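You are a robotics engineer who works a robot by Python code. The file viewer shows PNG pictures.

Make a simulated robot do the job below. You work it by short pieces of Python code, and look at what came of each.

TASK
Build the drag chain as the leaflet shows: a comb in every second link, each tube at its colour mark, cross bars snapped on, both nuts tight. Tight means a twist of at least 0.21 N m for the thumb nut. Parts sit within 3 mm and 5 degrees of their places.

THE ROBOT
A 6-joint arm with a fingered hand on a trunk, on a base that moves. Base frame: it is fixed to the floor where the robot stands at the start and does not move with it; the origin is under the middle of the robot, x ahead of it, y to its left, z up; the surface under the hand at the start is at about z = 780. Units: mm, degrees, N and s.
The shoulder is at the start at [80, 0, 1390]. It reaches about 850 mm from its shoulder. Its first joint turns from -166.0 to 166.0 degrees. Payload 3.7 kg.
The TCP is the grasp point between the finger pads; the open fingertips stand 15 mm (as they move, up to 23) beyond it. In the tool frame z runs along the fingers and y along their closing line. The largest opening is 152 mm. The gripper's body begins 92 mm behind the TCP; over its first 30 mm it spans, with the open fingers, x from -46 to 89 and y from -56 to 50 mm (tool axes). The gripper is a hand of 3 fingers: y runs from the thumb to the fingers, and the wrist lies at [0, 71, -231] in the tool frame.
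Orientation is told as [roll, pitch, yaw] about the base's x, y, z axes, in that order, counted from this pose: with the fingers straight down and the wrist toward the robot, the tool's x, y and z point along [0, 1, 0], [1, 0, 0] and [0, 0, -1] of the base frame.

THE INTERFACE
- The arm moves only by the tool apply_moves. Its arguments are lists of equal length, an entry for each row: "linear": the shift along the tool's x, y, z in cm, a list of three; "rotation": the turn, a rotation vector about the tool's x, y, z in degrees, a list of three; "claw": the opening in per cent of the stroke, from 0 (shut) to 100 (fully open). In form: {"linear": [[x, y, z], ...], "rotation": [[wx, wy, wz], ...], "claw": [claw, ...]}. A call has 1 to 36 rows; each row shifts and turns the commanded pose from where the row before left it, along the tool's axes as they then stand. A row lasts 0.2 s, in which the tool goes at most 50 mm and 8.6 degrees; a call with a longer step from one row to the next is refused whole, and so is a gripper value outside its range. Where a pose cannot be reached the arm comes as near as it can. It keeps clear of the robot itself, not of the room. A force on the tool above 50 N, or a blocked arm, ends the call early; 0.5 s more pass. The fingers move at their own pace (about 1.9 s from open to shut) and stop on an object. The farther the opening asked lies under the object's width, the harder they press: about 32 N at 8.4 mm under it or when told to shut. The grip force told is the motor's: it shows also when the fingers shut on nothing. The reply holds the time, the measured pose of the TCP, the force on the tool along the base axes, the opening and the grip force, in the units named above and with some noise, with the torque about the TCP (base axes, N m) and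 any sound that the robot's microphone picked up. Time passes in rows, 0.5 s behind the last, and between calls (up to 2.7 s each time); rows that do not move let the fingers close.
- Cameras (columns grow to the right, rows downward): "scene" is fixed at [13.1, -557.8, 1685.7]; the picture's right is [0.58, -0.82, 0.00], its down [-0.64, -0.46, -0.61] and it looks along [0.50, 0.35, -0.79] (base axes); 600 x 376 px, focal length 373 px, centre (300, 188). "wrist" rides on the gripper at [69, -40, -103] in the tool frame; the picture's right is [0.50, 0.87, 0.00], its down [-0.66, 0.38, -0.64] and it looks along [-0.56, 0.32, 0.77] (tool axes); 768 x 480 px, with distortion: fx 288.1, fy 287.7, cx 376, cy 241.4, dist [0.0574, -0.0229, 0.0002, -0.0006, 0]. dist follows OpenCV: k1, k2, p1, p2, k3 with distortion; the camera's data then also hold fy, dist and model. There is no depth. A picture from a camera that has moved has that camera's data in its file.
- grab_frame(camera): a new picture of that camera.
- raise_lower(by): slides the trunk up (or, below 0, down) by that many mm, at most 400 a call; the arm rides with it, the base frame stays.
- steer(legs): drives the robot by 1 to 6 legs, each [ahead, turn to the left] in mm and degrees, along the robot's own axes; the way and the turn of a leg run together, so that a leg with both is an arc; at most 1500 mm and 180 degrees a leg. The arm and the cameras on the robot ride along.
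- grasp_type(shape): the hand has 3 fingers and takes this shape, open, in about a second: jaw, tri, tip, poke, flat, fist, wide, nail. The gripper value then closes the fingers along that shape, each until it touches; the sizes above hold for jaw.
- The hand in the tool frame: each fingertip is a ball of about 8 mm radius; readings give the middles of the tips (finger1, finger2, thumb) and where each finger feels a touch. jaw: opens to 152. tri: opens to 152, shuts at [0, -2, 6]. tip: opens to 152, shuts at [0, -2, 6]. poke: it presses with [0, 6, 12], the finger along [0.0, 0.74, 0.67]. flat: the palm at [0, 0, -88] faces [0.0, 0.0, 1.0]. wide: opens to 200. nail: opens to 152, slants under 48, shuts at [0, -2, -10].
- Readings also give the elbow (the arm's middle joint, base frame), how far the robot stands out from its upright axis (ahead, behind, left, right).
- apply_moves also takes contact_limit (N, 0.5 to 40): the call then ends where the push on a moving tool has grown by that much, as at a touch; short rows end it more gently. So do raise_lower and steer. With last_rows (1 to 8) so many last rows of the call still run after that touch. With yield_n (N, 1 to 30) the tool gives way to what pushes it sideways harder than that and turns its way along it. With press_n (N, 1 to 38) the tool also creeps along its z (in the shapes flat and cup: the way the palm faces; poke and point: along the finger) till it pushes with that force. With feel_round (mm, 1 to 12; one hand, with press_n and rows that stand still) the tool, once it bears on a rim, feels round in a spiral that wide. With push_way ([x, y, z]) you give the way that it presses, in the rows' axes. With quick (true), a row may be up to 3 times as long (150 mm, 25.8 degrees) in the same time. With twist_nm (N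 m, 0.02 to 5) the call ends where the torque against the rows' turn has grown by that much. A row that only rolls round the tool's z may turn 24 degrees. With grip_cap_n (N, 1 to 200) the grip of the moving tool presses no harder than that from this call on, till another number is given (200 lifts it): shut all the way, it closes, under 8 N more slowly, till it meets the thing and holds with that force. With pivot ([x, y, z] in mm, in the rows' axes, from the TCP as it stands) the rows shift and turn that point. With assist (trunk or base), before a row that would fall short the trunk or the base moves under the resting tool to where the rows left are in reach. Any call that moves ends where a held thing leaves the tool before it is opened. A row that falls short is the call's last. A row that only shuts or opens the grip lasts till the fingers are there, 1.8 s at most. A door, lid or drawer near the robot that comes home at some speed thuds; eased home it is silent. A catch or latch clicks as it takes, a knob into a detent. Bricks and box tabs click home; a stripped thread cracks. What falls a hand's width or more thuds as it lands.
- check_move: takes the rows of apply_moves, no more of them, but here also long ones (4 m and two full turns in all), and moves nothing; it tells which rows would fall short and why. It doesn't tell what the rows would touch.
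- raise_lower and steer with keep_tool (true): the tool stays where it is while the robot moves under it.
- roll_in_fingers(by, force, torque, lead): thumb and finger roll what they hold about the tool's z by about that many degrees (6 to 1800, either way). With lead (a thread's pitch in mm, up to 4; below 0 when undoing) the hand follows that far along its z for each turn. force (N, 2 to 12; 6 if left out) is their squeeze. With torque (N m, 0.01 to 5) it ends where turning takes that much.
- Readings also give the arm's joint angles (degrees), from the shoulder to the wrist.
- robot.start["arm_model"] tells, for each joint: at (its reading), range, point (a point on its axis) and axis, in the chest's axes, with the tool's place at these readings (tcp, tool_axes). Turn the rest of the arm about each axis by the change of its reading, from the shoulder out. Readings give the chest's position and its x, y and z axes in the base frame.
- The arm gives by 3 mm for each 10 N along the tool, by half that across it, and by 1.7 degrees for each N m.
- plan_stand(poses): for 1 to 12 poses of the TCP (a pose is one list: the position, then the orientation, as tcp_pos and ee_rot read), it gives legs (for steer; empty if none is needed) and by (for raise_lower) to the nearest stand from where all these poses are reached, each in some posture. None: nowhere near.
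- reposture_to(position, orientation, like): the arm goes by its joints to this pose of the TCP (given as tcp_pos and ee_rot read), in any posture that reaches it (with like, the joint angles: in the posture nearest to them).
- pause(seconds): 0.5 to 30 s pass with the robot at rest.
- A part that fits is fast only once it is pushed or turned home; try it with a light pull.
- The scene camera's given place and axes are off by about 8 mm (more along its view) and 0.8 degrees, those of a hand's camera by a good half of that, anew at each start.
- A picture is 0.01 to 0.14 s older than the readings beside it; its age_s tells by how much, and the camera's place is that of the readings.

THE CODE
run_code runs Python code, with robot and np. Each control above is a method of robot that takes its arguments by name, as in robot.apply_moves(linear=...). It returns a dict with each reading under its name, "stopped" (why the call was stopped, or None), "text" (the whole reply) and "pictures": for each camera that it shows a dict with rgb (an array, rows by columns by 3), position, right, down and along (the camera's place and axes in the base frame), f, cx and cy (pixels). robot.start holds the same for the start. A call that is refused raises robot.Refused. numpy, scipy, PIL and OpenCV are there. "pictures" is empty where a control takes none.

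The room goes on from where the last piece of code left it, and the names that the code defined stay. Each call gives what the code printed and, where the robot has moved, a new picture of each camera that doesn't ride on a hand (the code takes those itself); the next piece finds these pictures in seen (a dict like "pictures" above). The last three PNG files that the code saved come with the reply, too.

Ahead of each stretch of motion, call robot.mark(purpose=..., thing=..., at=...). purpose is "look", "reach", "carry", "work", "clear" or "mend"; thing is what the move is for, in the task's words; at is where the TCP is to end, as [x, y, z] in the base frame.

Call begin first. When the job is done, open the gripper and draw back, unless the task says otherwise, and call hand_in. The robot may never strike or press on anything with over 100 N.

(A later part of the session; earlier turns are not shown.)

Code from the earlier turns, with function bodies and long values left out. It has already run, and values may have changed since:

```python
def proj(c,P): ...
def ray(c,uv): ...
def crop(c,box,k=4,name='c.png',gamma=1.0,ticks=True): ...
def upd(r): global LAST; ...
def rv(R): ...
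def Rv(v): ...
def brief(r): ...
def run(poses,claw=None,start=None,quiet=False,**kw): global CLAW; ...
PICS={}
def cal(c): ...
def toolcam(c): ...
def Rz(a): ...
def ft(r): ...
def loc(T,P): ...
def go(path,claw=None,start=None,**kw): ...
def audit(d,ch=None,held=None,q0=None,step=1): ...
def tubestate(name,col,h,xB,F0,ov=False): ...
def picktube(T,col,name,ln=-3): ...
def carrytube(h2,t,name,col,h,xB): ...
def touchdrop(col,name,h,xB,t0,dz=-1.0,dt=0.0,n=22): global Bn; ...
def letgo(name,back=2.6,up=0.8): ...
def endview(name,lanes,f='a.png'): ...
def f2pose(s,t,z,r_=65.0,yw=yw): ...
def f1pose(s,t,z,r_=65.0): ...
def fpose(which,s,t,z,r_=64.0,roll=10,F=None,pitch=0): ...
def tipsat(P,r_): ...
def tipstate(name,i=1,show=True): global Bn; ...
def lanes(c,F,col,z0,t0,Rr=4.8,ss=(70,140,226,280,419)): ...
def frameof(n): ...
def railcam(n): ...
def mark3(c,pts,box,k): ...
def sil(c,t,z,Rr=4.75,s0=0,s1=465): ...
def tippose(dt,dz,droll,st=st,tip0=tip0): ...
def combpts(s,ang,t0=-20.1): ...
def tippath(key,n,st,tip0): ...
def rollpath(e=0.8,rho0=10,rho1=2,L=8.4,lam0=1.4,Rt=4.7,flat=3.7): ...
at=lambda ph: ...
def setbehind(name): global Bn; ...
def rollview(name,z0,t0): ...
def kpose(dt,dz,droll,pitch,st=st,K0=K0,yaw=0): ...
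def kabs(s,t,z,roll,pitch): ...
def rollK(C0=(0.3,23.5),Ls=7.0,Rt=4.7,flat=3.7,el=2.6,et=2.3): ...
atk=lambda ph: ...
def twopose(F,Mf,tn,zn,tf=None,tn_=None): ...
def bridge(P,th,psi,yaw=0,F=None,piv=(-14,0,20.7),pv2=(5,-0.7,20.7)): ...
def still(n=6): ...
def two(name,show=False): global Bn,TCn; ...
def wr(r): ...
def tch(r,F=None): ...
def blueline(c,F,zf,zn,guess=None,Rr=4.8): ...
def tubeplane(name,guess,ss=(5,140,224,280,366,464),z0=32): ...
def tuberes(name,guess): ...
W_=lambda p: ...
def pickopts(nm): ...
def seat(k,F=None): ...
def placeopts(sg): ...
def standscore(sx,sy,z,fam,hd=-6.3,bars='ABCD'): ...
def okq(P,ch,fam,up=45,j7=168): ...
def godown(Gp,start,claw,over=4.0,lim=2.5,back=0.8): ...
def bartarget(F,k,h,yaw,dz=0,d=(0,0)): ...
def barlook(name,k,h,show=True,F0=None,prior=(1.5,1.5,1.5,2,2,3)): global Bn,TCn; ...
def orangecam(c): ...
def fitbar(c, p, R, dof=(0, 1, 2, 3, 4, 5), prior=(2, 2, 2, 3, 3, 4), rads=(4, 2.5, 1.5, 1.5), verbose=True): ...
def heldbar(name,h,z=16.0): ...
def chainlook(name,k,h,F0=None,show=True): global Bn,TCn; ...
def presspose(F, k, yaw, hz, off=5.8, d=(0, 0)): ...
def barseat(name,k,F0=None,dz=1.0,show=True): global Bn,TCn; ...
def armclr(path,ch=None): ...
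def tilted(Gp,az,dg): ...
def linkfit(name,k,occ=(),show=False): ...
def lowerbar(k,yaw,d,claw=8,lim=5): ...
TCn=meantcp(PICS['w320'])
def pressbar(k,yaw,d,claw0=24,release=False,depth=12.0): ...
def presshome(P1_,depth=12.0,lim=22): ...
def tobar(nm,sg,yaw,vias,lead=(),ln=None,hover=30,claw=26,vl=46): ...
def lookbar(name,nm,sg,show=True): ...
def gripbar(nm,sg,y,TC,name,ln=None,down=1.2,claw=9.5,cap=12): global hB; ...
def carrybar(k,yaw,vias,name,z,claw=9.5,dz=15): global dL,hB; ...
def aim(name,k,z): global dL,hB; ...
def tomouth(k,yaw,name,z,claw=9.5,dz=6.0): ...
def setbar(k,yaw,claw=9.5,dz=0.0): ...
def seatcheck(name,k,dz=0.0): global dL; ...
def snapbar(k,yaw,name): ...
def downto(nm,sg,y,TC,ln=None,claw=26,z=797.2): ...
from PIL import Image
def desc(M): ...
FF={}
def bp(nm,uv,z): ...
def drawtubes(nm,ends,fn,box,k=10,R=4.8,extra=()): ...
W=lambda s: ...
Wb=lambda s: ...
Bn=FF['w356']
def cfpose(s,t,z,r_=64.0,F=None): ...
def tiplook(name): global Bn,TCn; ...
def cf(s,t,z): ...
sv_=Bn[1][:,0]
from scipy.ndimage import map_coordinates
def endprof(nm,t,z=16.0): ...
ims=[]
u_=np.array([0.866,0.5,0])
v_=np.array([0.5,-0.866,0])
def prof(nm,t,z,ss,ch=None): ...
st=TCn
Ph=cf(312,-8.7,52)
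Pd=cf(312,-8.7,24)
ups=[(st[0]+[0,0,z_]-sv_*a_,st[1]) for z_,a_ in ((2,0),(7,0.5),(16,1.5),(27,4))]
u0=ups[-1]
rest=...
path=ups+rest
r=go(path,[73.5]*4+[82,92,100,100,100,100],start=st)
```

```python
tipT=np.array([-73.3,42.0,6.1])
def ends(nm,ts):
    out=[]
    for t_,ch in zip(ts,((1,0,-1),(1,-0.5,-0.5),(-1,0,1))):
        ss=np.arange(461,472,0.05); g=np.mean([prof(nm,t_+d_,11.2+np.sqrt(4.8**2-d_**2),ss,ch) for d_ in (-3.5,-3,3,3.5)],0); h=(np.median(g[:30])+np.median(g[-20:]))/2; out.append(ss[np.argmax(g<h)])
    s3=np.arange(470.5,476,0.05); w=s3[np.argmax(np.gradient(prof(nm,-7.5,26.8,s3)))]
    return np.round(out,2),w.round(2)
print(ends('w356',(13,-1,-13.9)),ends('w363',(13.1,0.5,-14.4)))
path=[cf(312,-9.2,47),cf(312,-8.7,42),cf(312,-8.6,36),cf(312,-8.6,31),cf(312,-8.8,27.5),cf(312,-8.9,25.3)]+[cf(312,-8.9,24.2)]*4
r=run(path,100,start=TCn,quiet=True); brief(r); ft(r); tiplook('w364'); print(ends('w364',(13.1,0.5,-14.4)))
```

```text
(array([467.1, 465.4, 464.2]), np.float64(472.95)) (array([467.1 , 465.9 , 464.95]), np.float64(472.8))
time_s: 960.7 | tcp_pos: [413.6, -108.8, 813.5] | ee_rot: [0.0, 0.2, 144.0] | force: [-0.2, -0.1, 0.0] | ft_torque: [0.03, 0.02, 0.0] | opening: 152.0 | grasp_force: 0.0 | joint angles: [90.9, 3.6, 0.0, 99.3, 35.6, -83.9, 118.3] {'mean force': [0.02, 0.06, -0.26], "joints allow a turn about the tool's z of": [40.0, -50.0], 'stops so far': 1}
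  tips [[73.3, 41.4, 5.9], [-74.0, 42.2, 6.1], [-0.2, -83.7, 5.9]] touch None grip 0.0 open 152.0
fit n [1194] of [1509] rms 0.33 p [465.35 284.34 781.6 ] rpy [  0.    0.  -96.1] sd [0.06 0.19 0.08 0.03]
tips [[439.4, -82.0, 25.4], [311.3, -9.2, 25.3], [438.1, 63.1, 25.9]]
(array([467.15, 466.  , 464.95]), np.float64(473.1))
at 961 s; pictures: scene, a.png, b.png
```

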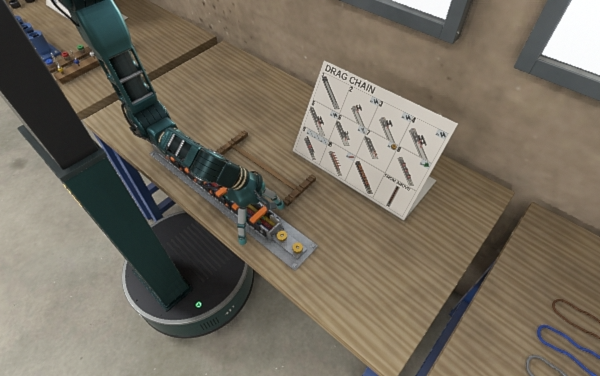

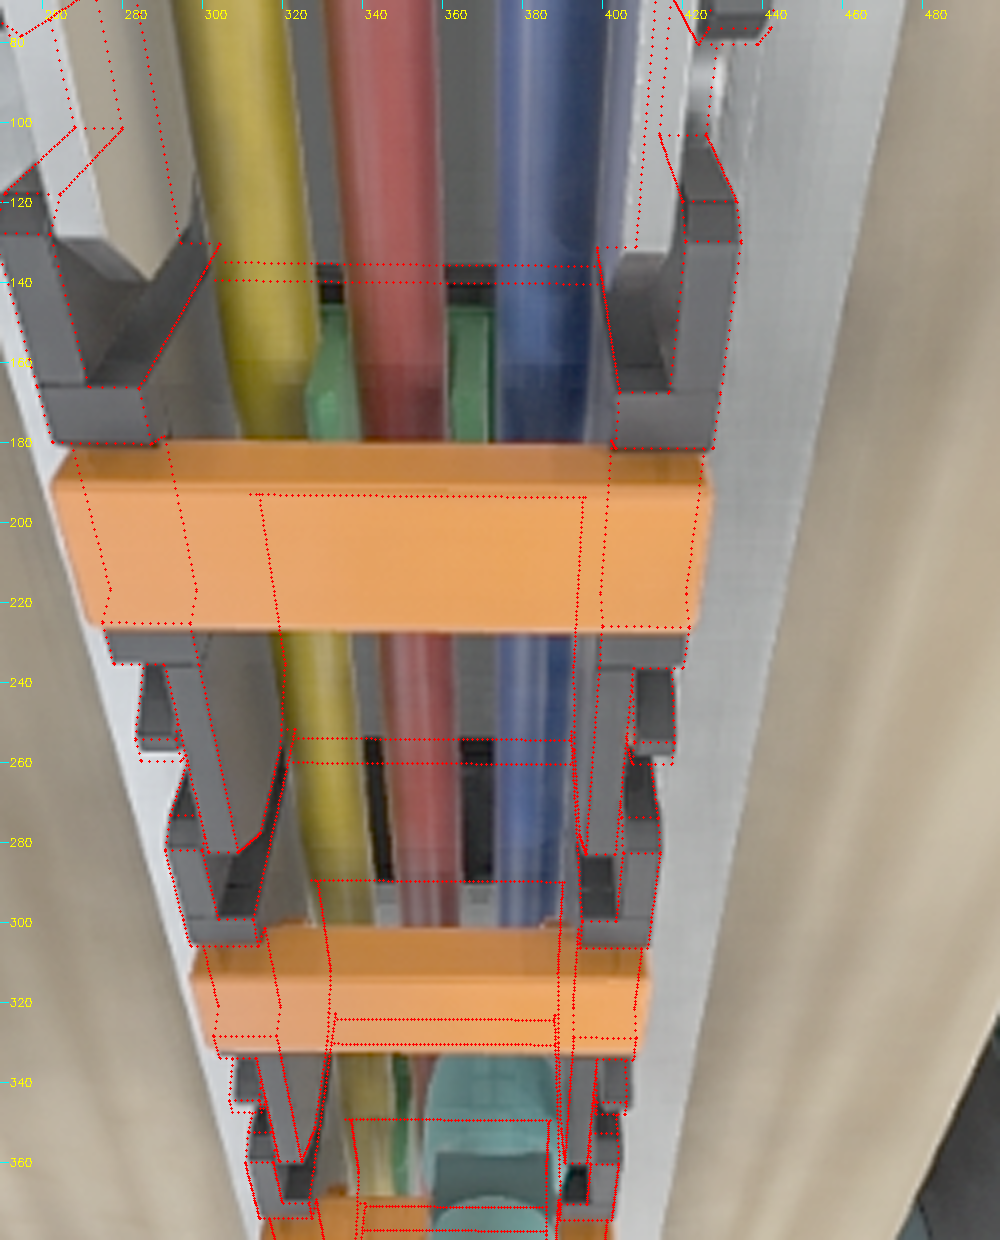

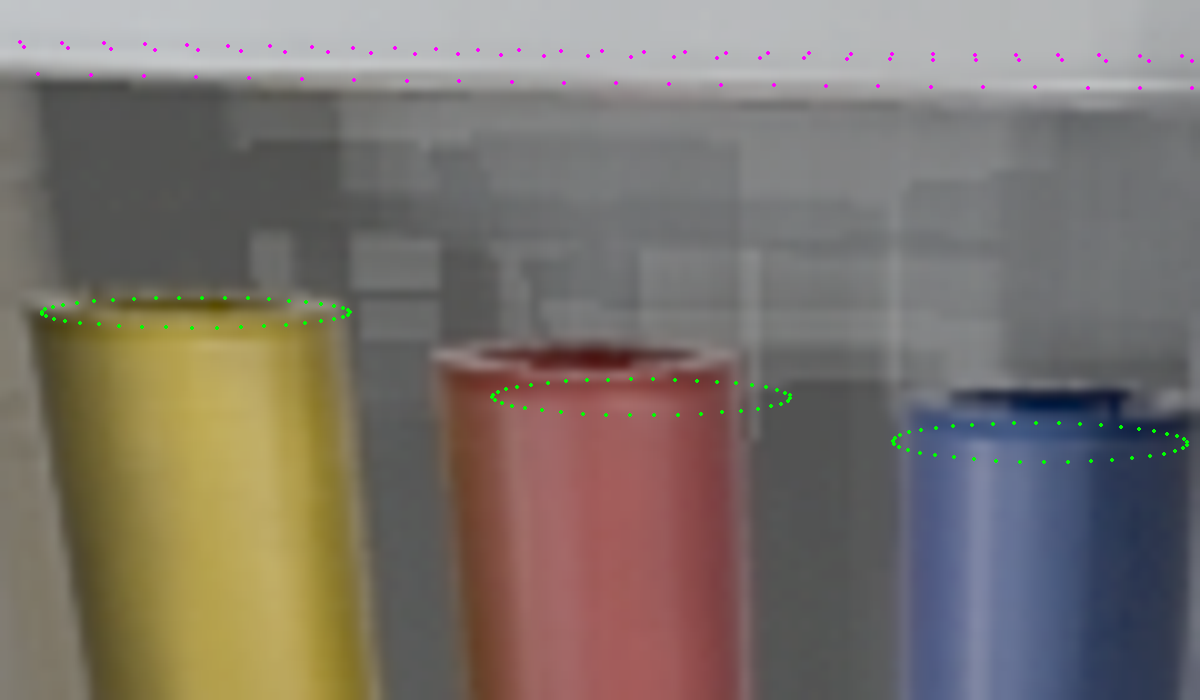

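```python
st=TCn; sv_=Bn[1][:,0]; tv_=Bn[1][:,1]
path=[(st[0]+np.array([0,0,-z_]),st[1]) for z_ in (1.0,2.0,2.6,2.6,2.6,2.6)]
r=run(path,100,start=st,quiet=True); brief(r); ft(r); tiplook('w365'); print(ends('w365',(13.1,0.5,-14.4)))
```

```text
time_s: 962.1 | tcp_pos: [414.2, -108.1, 813.1] | ee_rot: [-0.2, 0.0, 144.0] | force: [0.4, 0.0, 2.1] | ft_torque: [0.2, -0.01, 0.01] | opening: 152.0 | grasp_force: 0.0 | joint angles: [90.8, 3.8, 0.0, 98.8, 35.6, -83.9, 118.3] {'mean force': [-0.03, -0.29, 2.26], 'touch': [None, [-75.1, 47.3, 12.8], None], "joints allow a turn about the tool's z of": [40.0, -50.0], 'stops so far': 1}
  tips [[73.3, 41.4, 5.9], [-73.3, 41.9, 5.7], [-0.2, -83.7, 5.9]] touch [None, [-75.1, 47.3, 12.8], None] grip 0.0 open 152.0
fit n [1220] of [1525] rms 0.33 p [466.13 284.77 781.39] rpy [  0.     0.   -96.13] sd [0.05 0.18 0.08 0.03]
tips [[439.4, -82.0, 23.9], [312.1, -9.4, 24.8], [438.0, 63.1, 24.2]]
touch [None, [307.8, -13.1, 17.7], None]
(array([467.15, 465.95, 464.95]), np.float64(472.8))
at 962 s; pictures: scene, a.png, b.png
```

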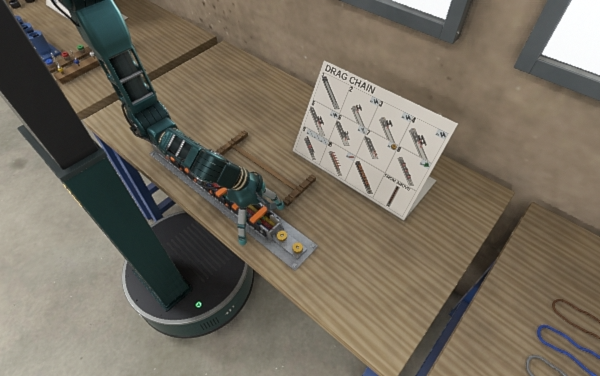

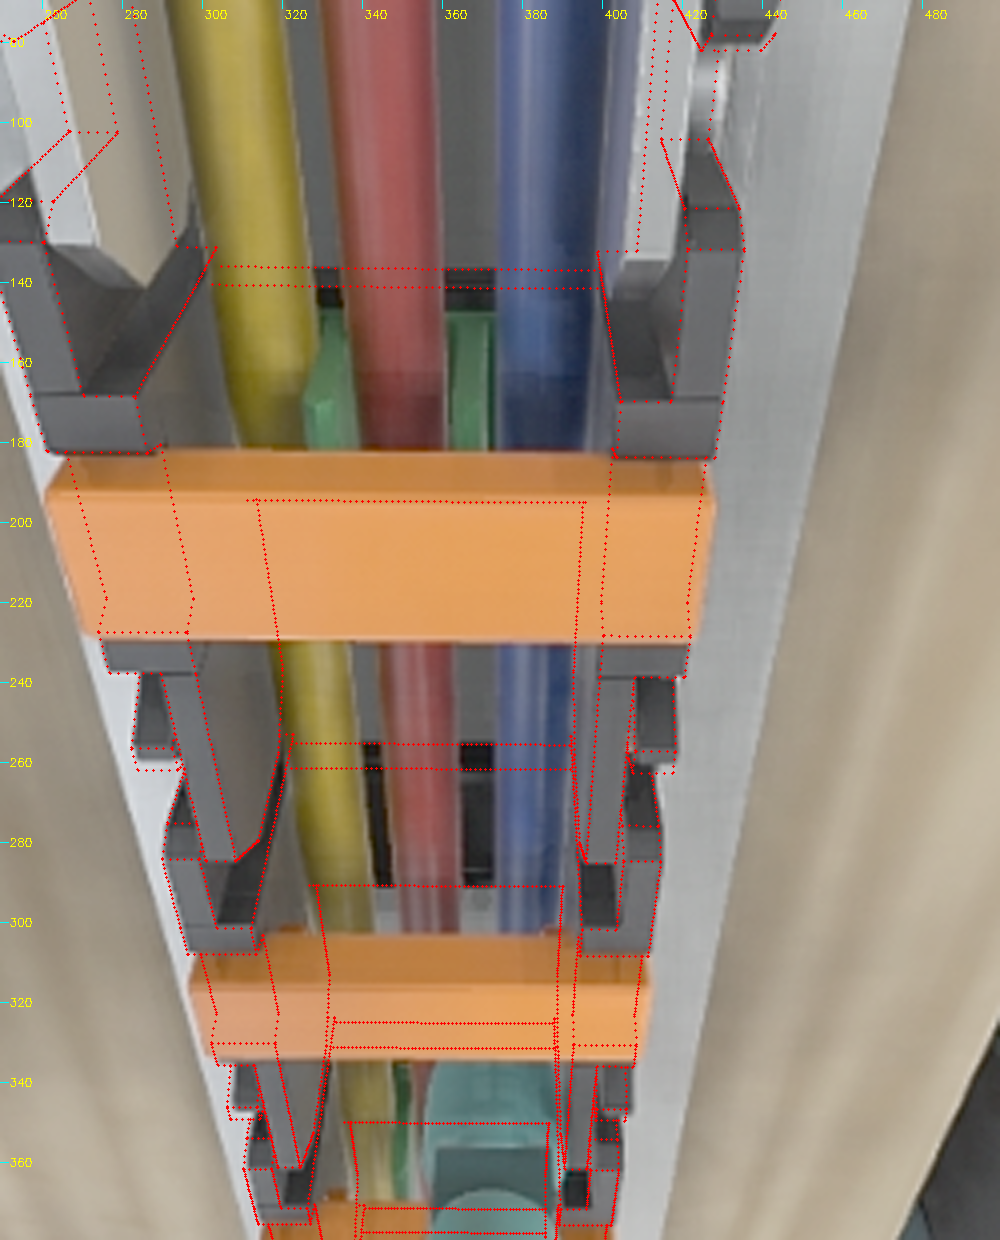

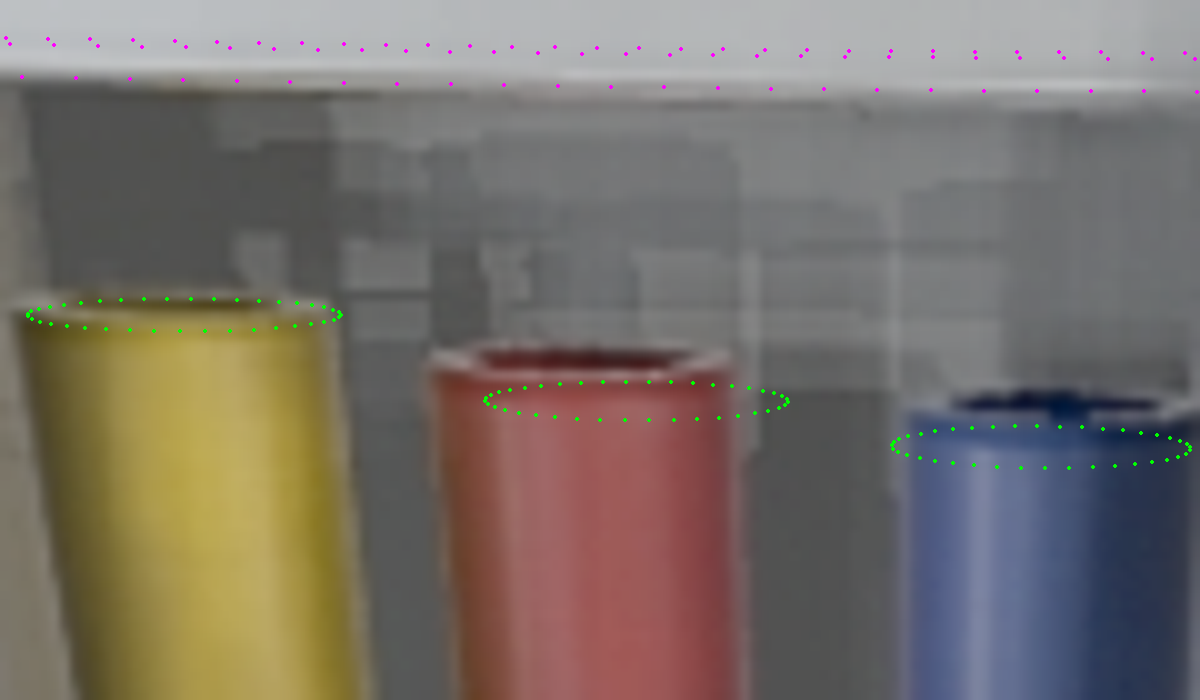

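```python
st=TCn
path=[(st[0]+sv_*a_+tv_*0.1*a_,st[1]) for a_ in (0.5,1.3,2.1,2.7,3.0,3.0,3.0,3.0)]
r=run(path,100,start=st,quiet=True); brief(r); ft(r); tiplook('w366'); print(ends('w366',(13.1,0.5,-14.4)))
```

```text
time_s: 963.8 | tcp_pos: [412.9, -111.3, 812.1] | ee_rot: [-0.4, -0.2, 143.8] | force: [0.5, 0.6, 3.1] | ft_torque: [0.32, -0.06, -0.01] | opening: 152.0 | grasp_force: 0.0 | joint angles: [90.7, 4.5, 0.0, 97.9, 35.5, -83.8, 118.4] {'mean force': [0.11, 0.65, 3.05], 'touch': [None, [-75.8, 49.0, 12.5], None], "joints allow a turn about the tool's z of": [40.0, -50.0], 'stops so far': 1}
  tips [[73.3, 41.4, 5.9], [-73.5, 41.7, 5.9], [-0.2, -83.7, 5.9]] touch [None, [-75.8, 49.0, 12.5], None] grip 0.0 open 152.0
fit n [1232] of [1523] rms 0.33 p [465.35 285.02 781.65] rpy [  0.     0.   -96.13] sd [0.06 0.18 0.08 0.03]
tips [[442.0, -81.7, 23.5], [314.8, -8.5, 24.6], [441.0, 63.4, 23.7]]
touch [None, [309.1, -13.6, 18.0], None]
(array([467.15, 466.05, 465.15]), np.float64(472.8))
at 964 s; pictures: scene, a.png, b.png
```

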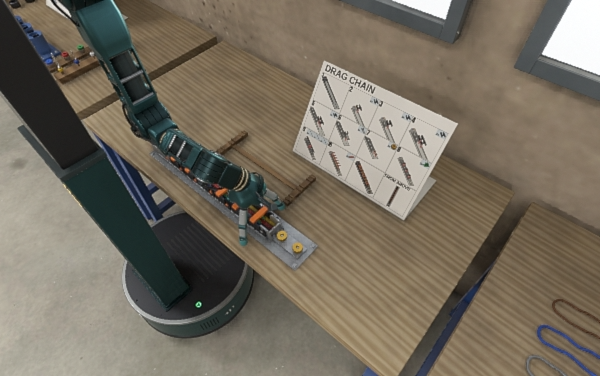

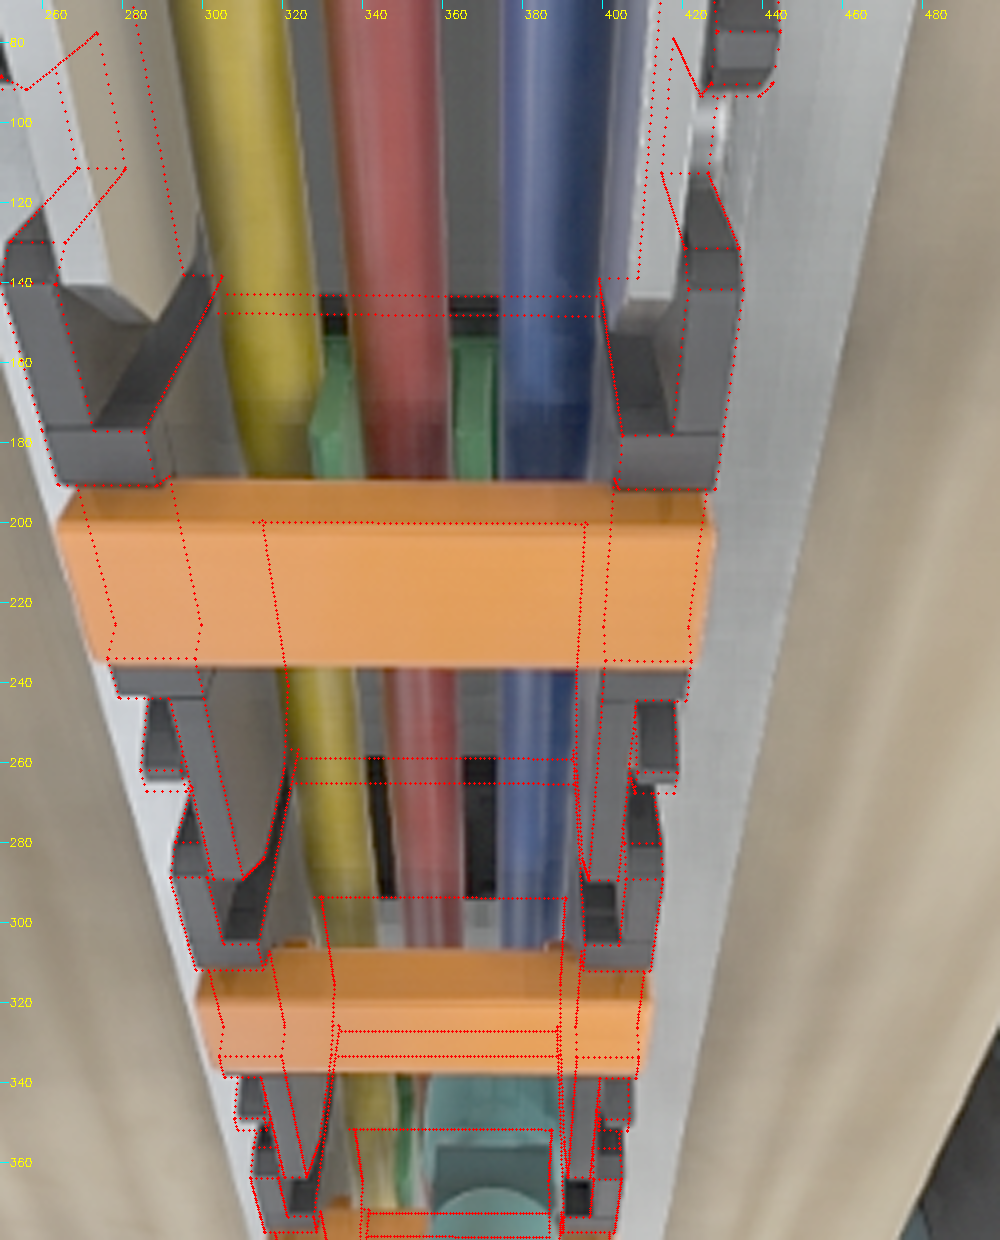

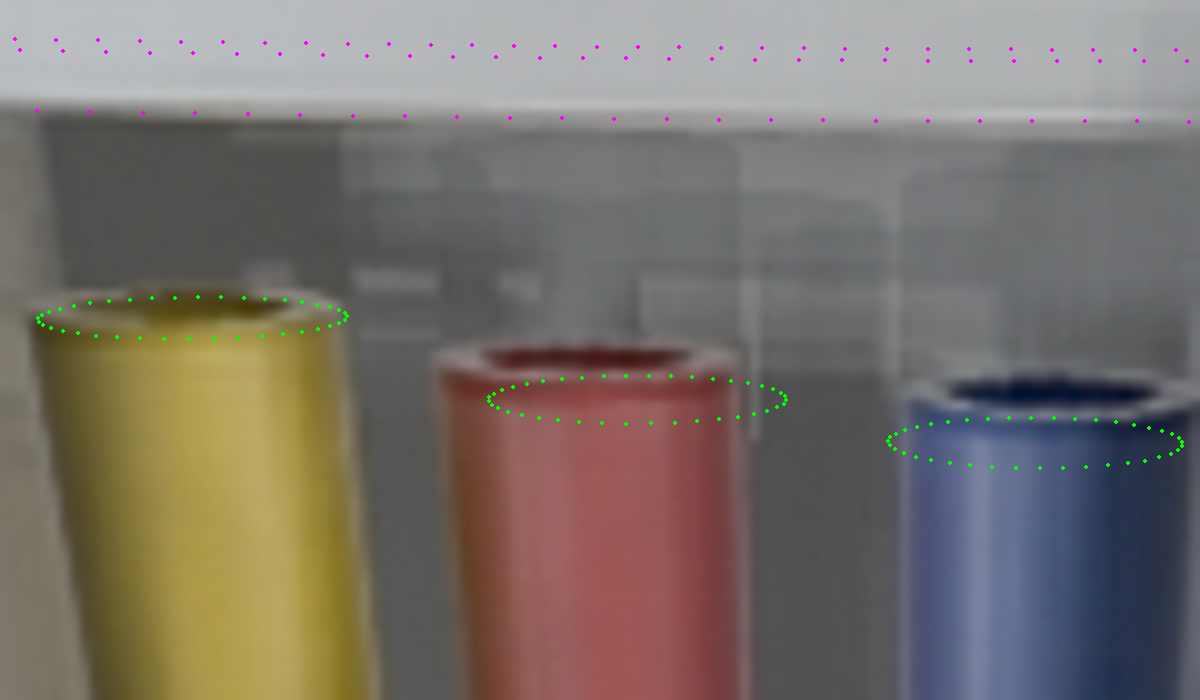

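```python
st=TCn
path=[(st[0]+sv_*a_+np.array([0,0,z_]),st[1]) for a_,z_ in ((0,2.5),(0,10),(2,22),(8,32),(14,36),(15,36))]
r=run(path,100,start=st,quiet=True); brief(r)
r=upd(robot.grasp_type(shape='wide')); brief(r); ft(r); CLAW=100
tiplook('w367'); print(ends('w367',(13.1,0.5,-14.4)))
Image.fromarray((255*(PICS['w367']['rgb']/255.)**0.8).astype(np.uint8)).resize((1536,960),Image.BICUBIC).save('c.png')
```

```text
time_s: 965.6 | tcp_pos: [411.5, -126.2, 847.4] | ee_rot: [-0.1, 0.2, 143.9] | force: [0.4, -0.1, 0.2] | ft_torque: [-0.03, -0.01, 0.01] | opening: 152.0 | grasp_force: 0.0 | joint angles: [90.6, 7.5, 0.0, 101.8, 35.3, -89.0, 122.2] {"joints allow a turn about the tool's z of": [40.0, -40.0], 'stops so far': 1}
time_s: 966.5 | tcp_pos: [411.5, -125.9, 847.2] | ee_rot: [-0.1, 0.2, 143.9] | force: [0.4, -0.1, 0.1] | ft_torque: [0.01, -0.01, -0.01] | opening: 196.6 | grasp_force: 0.0 | joint angles: [90.6, 7.5, 0.0, 101.8, 35.3, -89.0, 122.2] {'stops so far': 1}
  tips [[93.8, 53.7, -9.0], [-94.1, 53.8, -9.4], [0.5, -109.3, -11.2]] touch None grip 0.0 open 196.6
fit n [1588] of [1890] rms 0.3 p [465.82 285.06 782.32] rpy [  0.     0.   -96.18] sd [0.08 0.16 0.12 0.02]
tips [[469.3, -102.7, 73.1], [306.4, -9.0, 73.7], [469.8, 85.1, 75.9]]
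(array([467.25, 466.3 , 465.25]), np.float64(472.85))
at 966 s; pictures: scene, a.png, b.png, c.png
```

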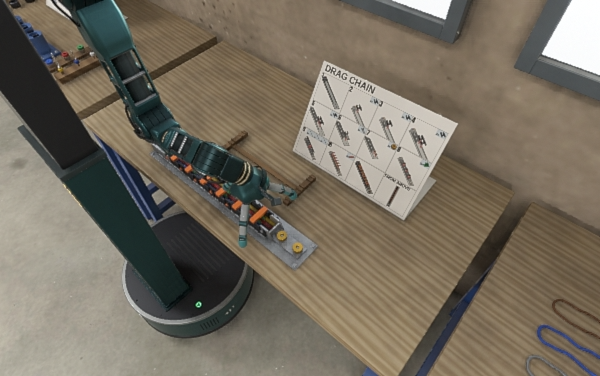

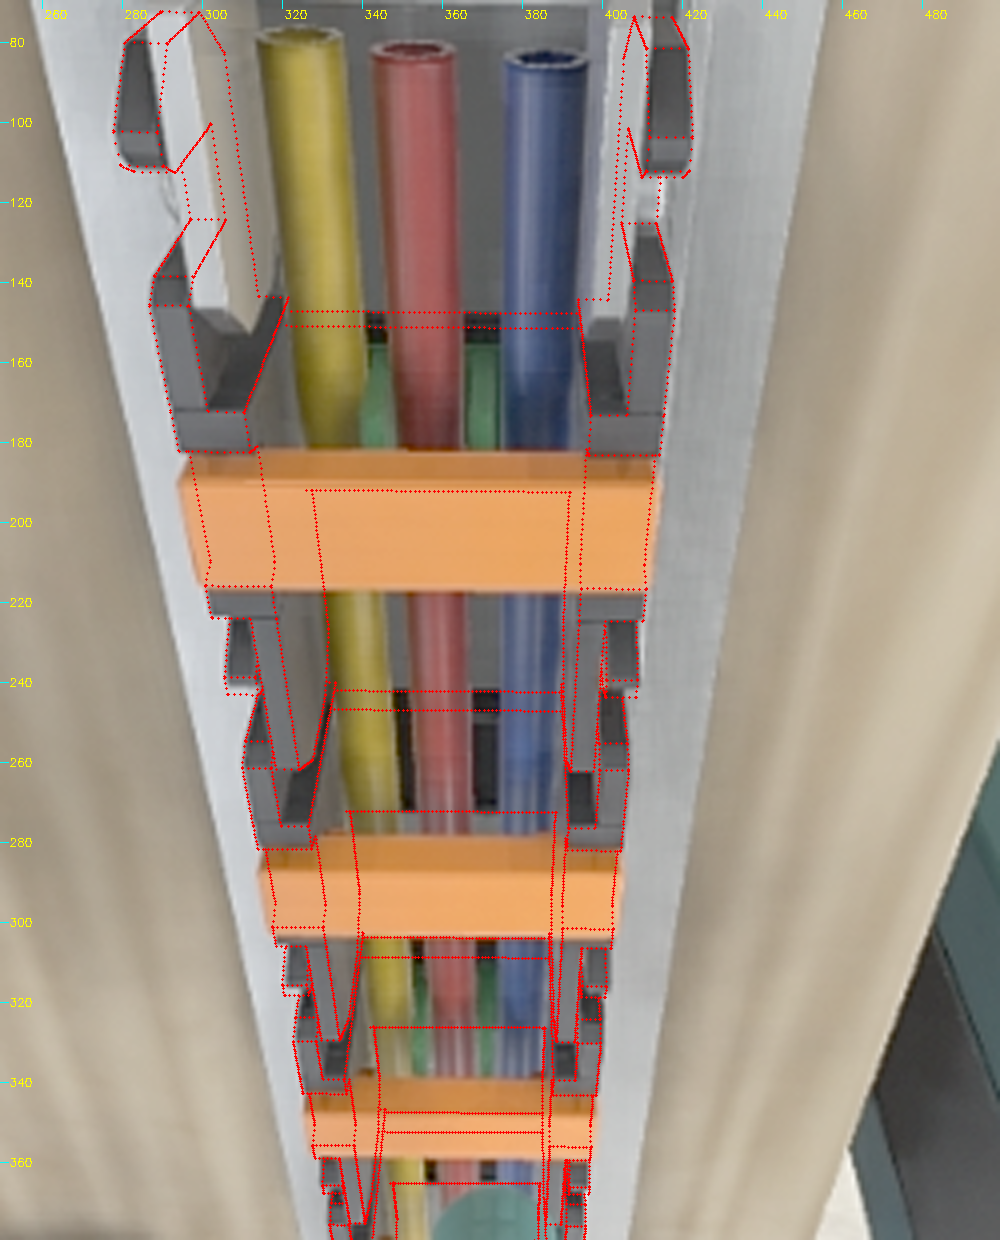

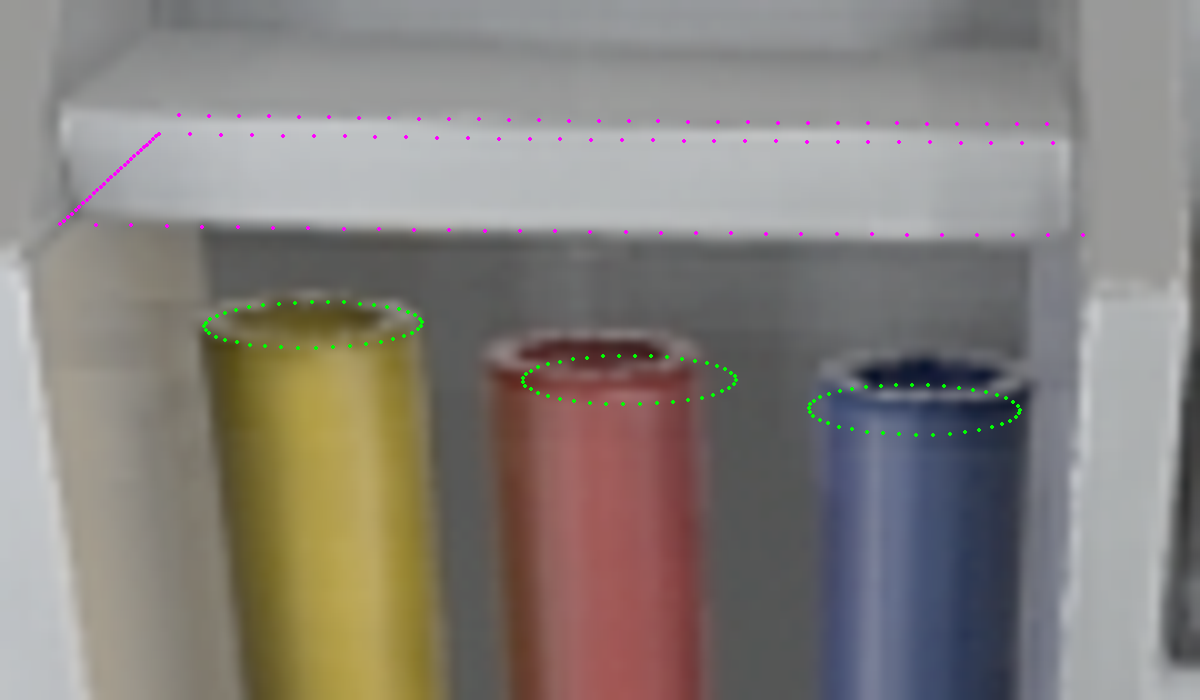

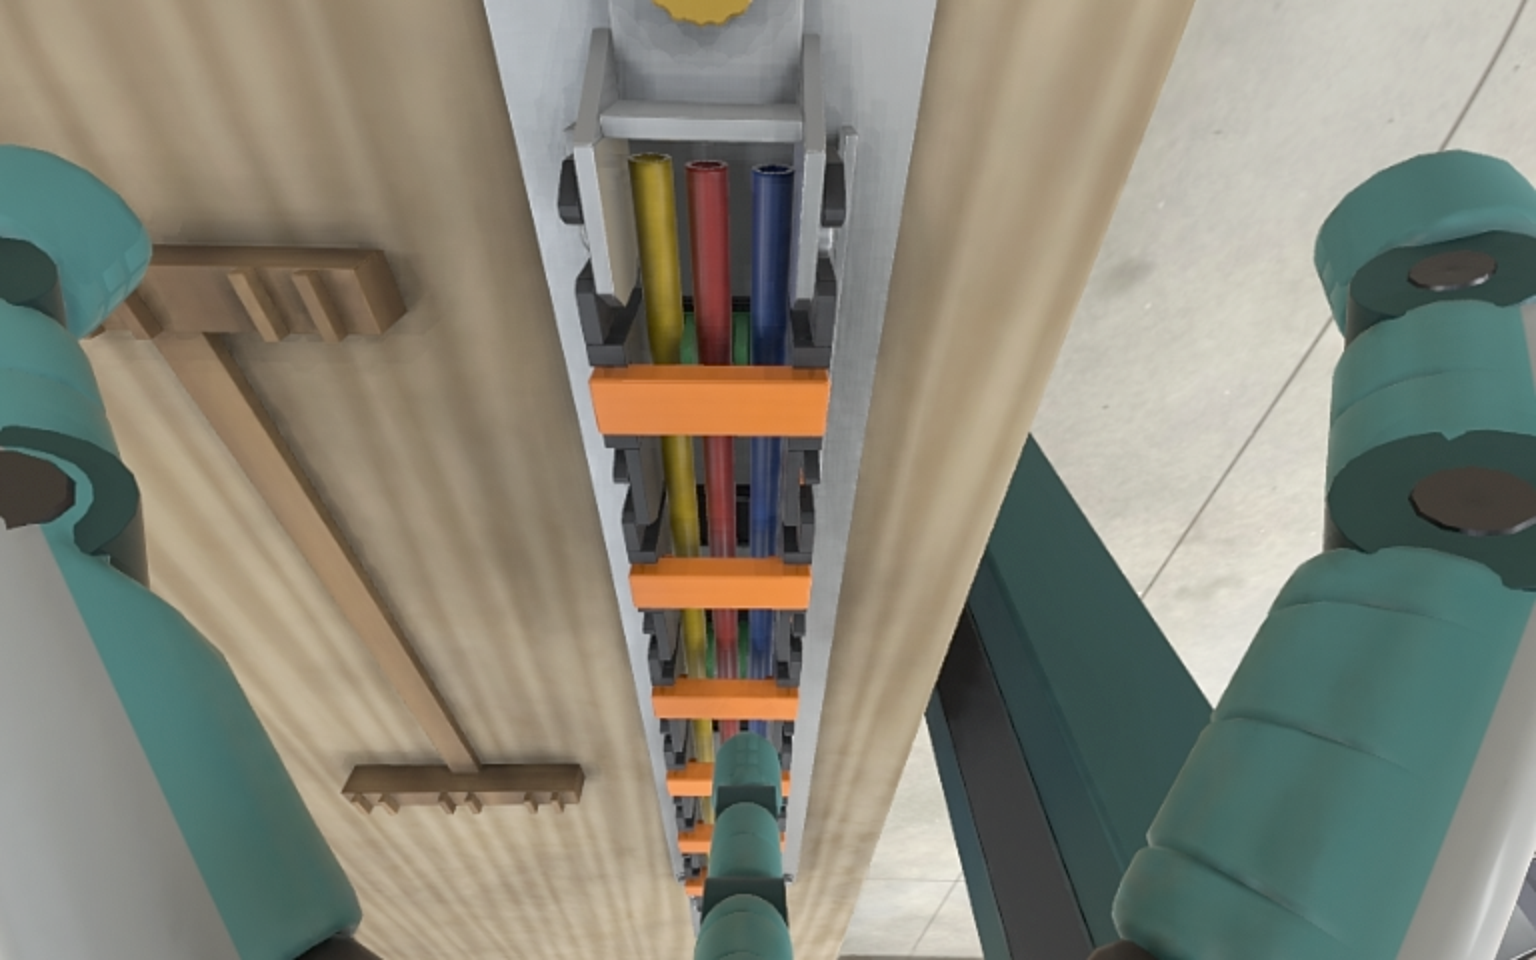

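```python
ct=toolcam(PICS['w367']); f=np.array(PICS['w367']['fingertips'])[0]; out=[]
for p_,off_ in (((726,134.5),10.0),((736.5,249.5),11.0)):
    d=ray(ct,np.array([p_],float))[0]; t_=(off_-ct['position']@v_)/(d@v_); P=ct['position']+d*t_; out.append((P@u_,P[2]))
a=np.array(out[0]); b=np.array([f@u_,f[2]]); print(np.round(out,1).tolist(),b.round(1),'len',np.linalg.norm(b-a).round(1),'lean',np.degrees(np.arctan2(a[0]-b[0],b[1]-a[1])).round(1))
for lab,uv,z in (('rack top corner',(191,125),12),('rack low corner',(201.5,152),-3),('rack top 2',(187,166),12)): print(lab,bp('w367',uv,z))
```

```text
[[95.4, -28.5], [76.1, -56.8]] [108.1  -9. ] len 23.2 lean -33.0
rack top corner [446.1  79.9]
rack low corner [426.3  89.5]
rack top 2 [424.7  90.7]
at 966 s; pictures: none, as the robot has not moved
```

```python
tipT=np.array([-94.1,53.8,-9.4]); Pd=cf(307,-8.9,22.8); print(loc(Bn,Pd[0]).round(1)); audit([TCn,Pd])
robot.mark(purpose='mend',thing='blue tube',at=Pd[0].round().tolist())
path=[cf(306.6,-8.9,69),cf(307,-8.7,57),cf(307,-8.6,45),cf(307,-8.6,36),cf(307,-8.7,30),cf(307,-8.8,26.5),cf(307,-8.9,24.2)]+[Pd]*4
r=go(path,100,start=TCn); ft(r); tiplook('w368'); print(ends('w368',(13.1,0.5,-14.4)))
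```

```text
[[415.4  -9.4  13.4]]
q min [ 91.   7.  92.  35. -89. 116.] max [ 91.   7. 102.  36. -80. 122.] jump 10.0 leaf 217.0 wall 573.0 low [829, 778]
time_s: 968.9 | tcp_pos: [412.6, -126.9, 796.1] | ee_rot: [-0.2, 0.1, 143.4] | force: [0.8, 0.3, 0.5] | ft_torque: [0.11, 0.01, 0.0] | opening: 199.9 | grasp_force: 0.0 | joint angles: [90.6, 6.7, 0.0, 91.7, 35.7, -80.0, 116.4] {'mean force': [0.26, -0.11, 1.26], 'touch': [None, [-93.6, 57.9, -3.0], None], "joints allow a turn about the tool's z of": [40.0, -60.0], 'stops so far': 1}
   err [0.8 0.  0.4] [ 0.1  -0.2  -0.42]
  tips [[95.0, 55.3, -8.1], [-95.1, 55.3, -9.0], [0.7, -108.3, -11.2]] touch [None, [-93.6, 57.9, -3.0], None] grip 0.0 open 199.9
fit n [1123] of [1401] rms 0.32 p [465.78 283.6  781.76] rpy [  0.     0.   -96.09] sd [0.07 0.19 0.07 0.03]
tips [[468.4, -105.4, 21.7], [304.7, -8.9, 23.3], [470.3, 83.4, 25.3]]
touch [None, [304.7, -11.8, 17.3], None]
(array([467.3 , 466.  , 465.15]), np.float64(473.0))
at 969 s; pictures: scene, a.png, b.png
```

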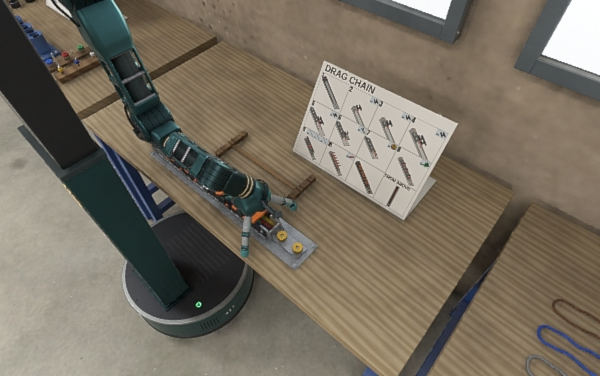

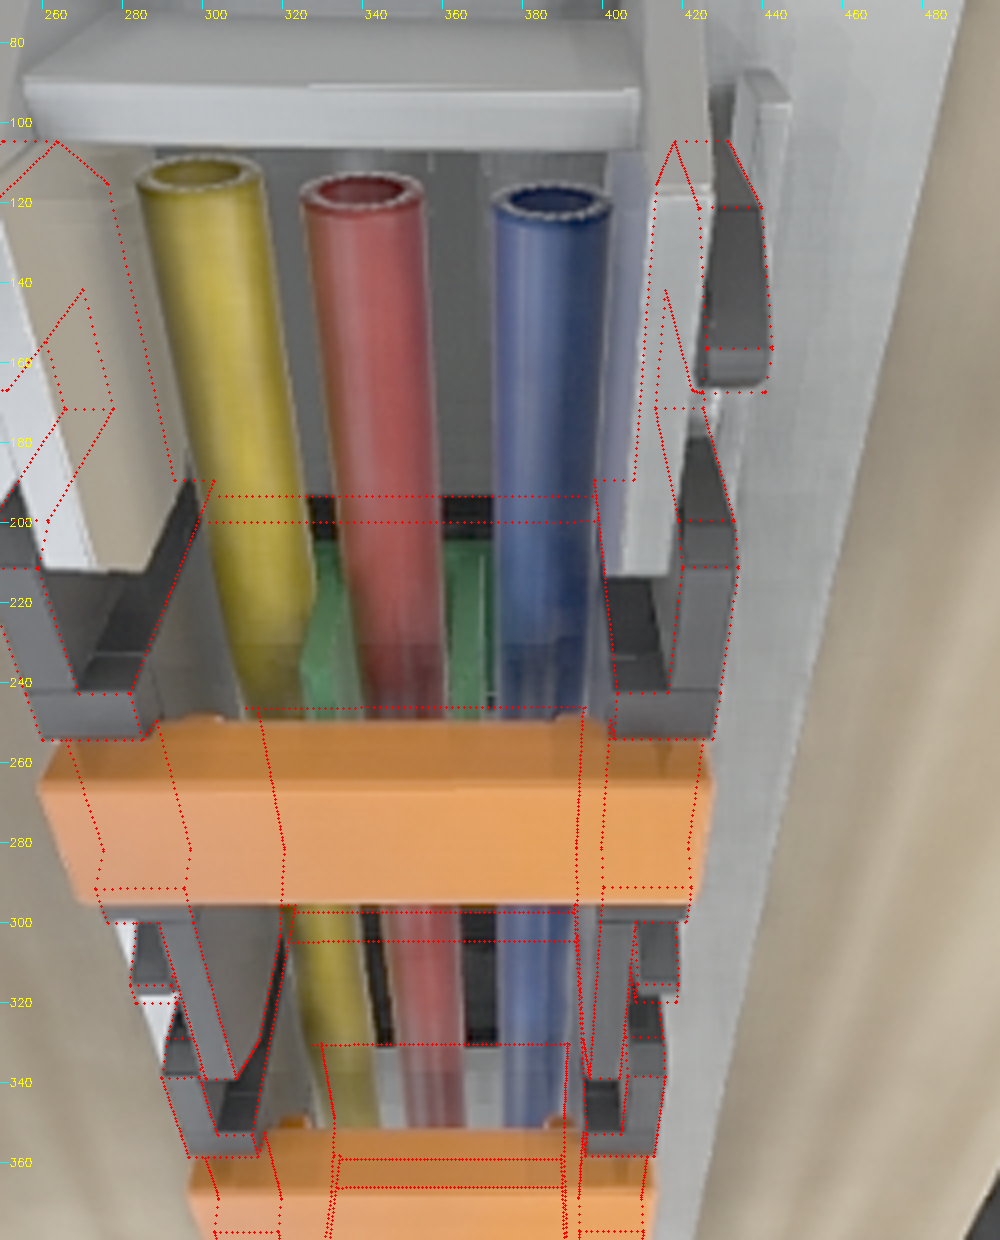

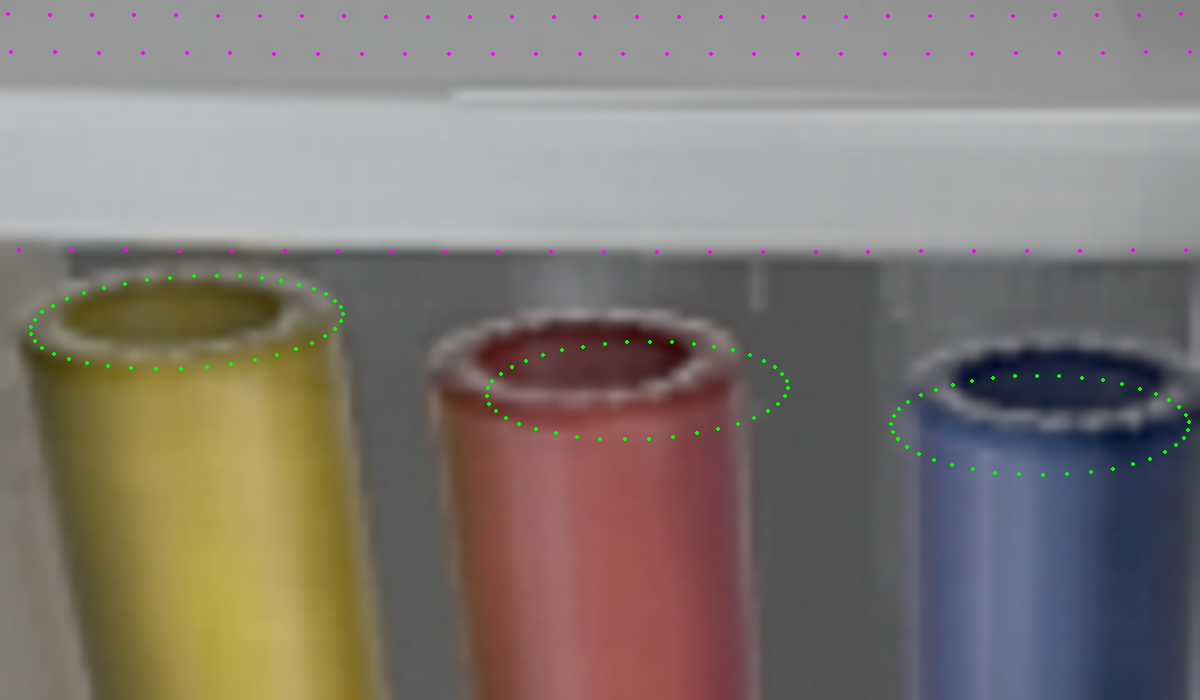

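```python
st=TCn; sv_=Bn[1][:,0]; tv_=Bn[1][:,1]
path=[(st[0]+sv_*a_+tv_*0.1*a_-np.array([0,0,z_]),st[1]) for a_,z_ in ((0.1,0.7),(0.8,1.0),(1.6,1.0),(2.3,1.0),(2.6,1.0),(2.6,1.0),(2.6,1.0),(2.6,1.0))]
r=run(path,100,start=st,quiet=True); brief(r); ft(r); tiplook('w369'); print(ends('w369',(13.1,0.5,-14.4)))
```

```text
time_s: 970.5 | tcp_pos: [411.1, -127.7, 796.3] | ee_rot: [-0.3, 0.1, 143.4] | force: [1.1, 2.0, 2.4] | ft_torque: [0.2, -0.02, -0.07] | opening: 199.5 | grasp_force: 0.2 | joint angles: [90.5, 7.1, 0.0, 91.1, 35.7, -79.8, 116.5] {'mean force': [0.56, 0.72, 1.5], 'touch': [None, [-92.4, 56.6, -3.6], None], "joints allow a turn about the tool's z of": [40.0, -60.0], 'stops so far': 1}
  tips [[95.0, 55.3, -8.1], [-94.8, 53.5, -9.7], [0.7, -108.3, -11.2]] touch [None, [-92.4, 56.6, -3.6], None] grip 0.2 open 199.5
fit n [1199] of [1473] rms 0.32 p [465.   284.17 782.18] rpy [  0.     0.   -96.11] sd [0.07 0.19 0.07 0.03]
tips [[470.2, -104.9, 21.2], [307.6, -6.8, 23.8], [472.1, 84.0, 24.9]]
touch [None, [308.1, -10.7, 17.7], None]
(array([467.45, 466.2 , 465.35]), np.float64(473.05))
at 971 s; pictures: scene, a.png, b.png
```

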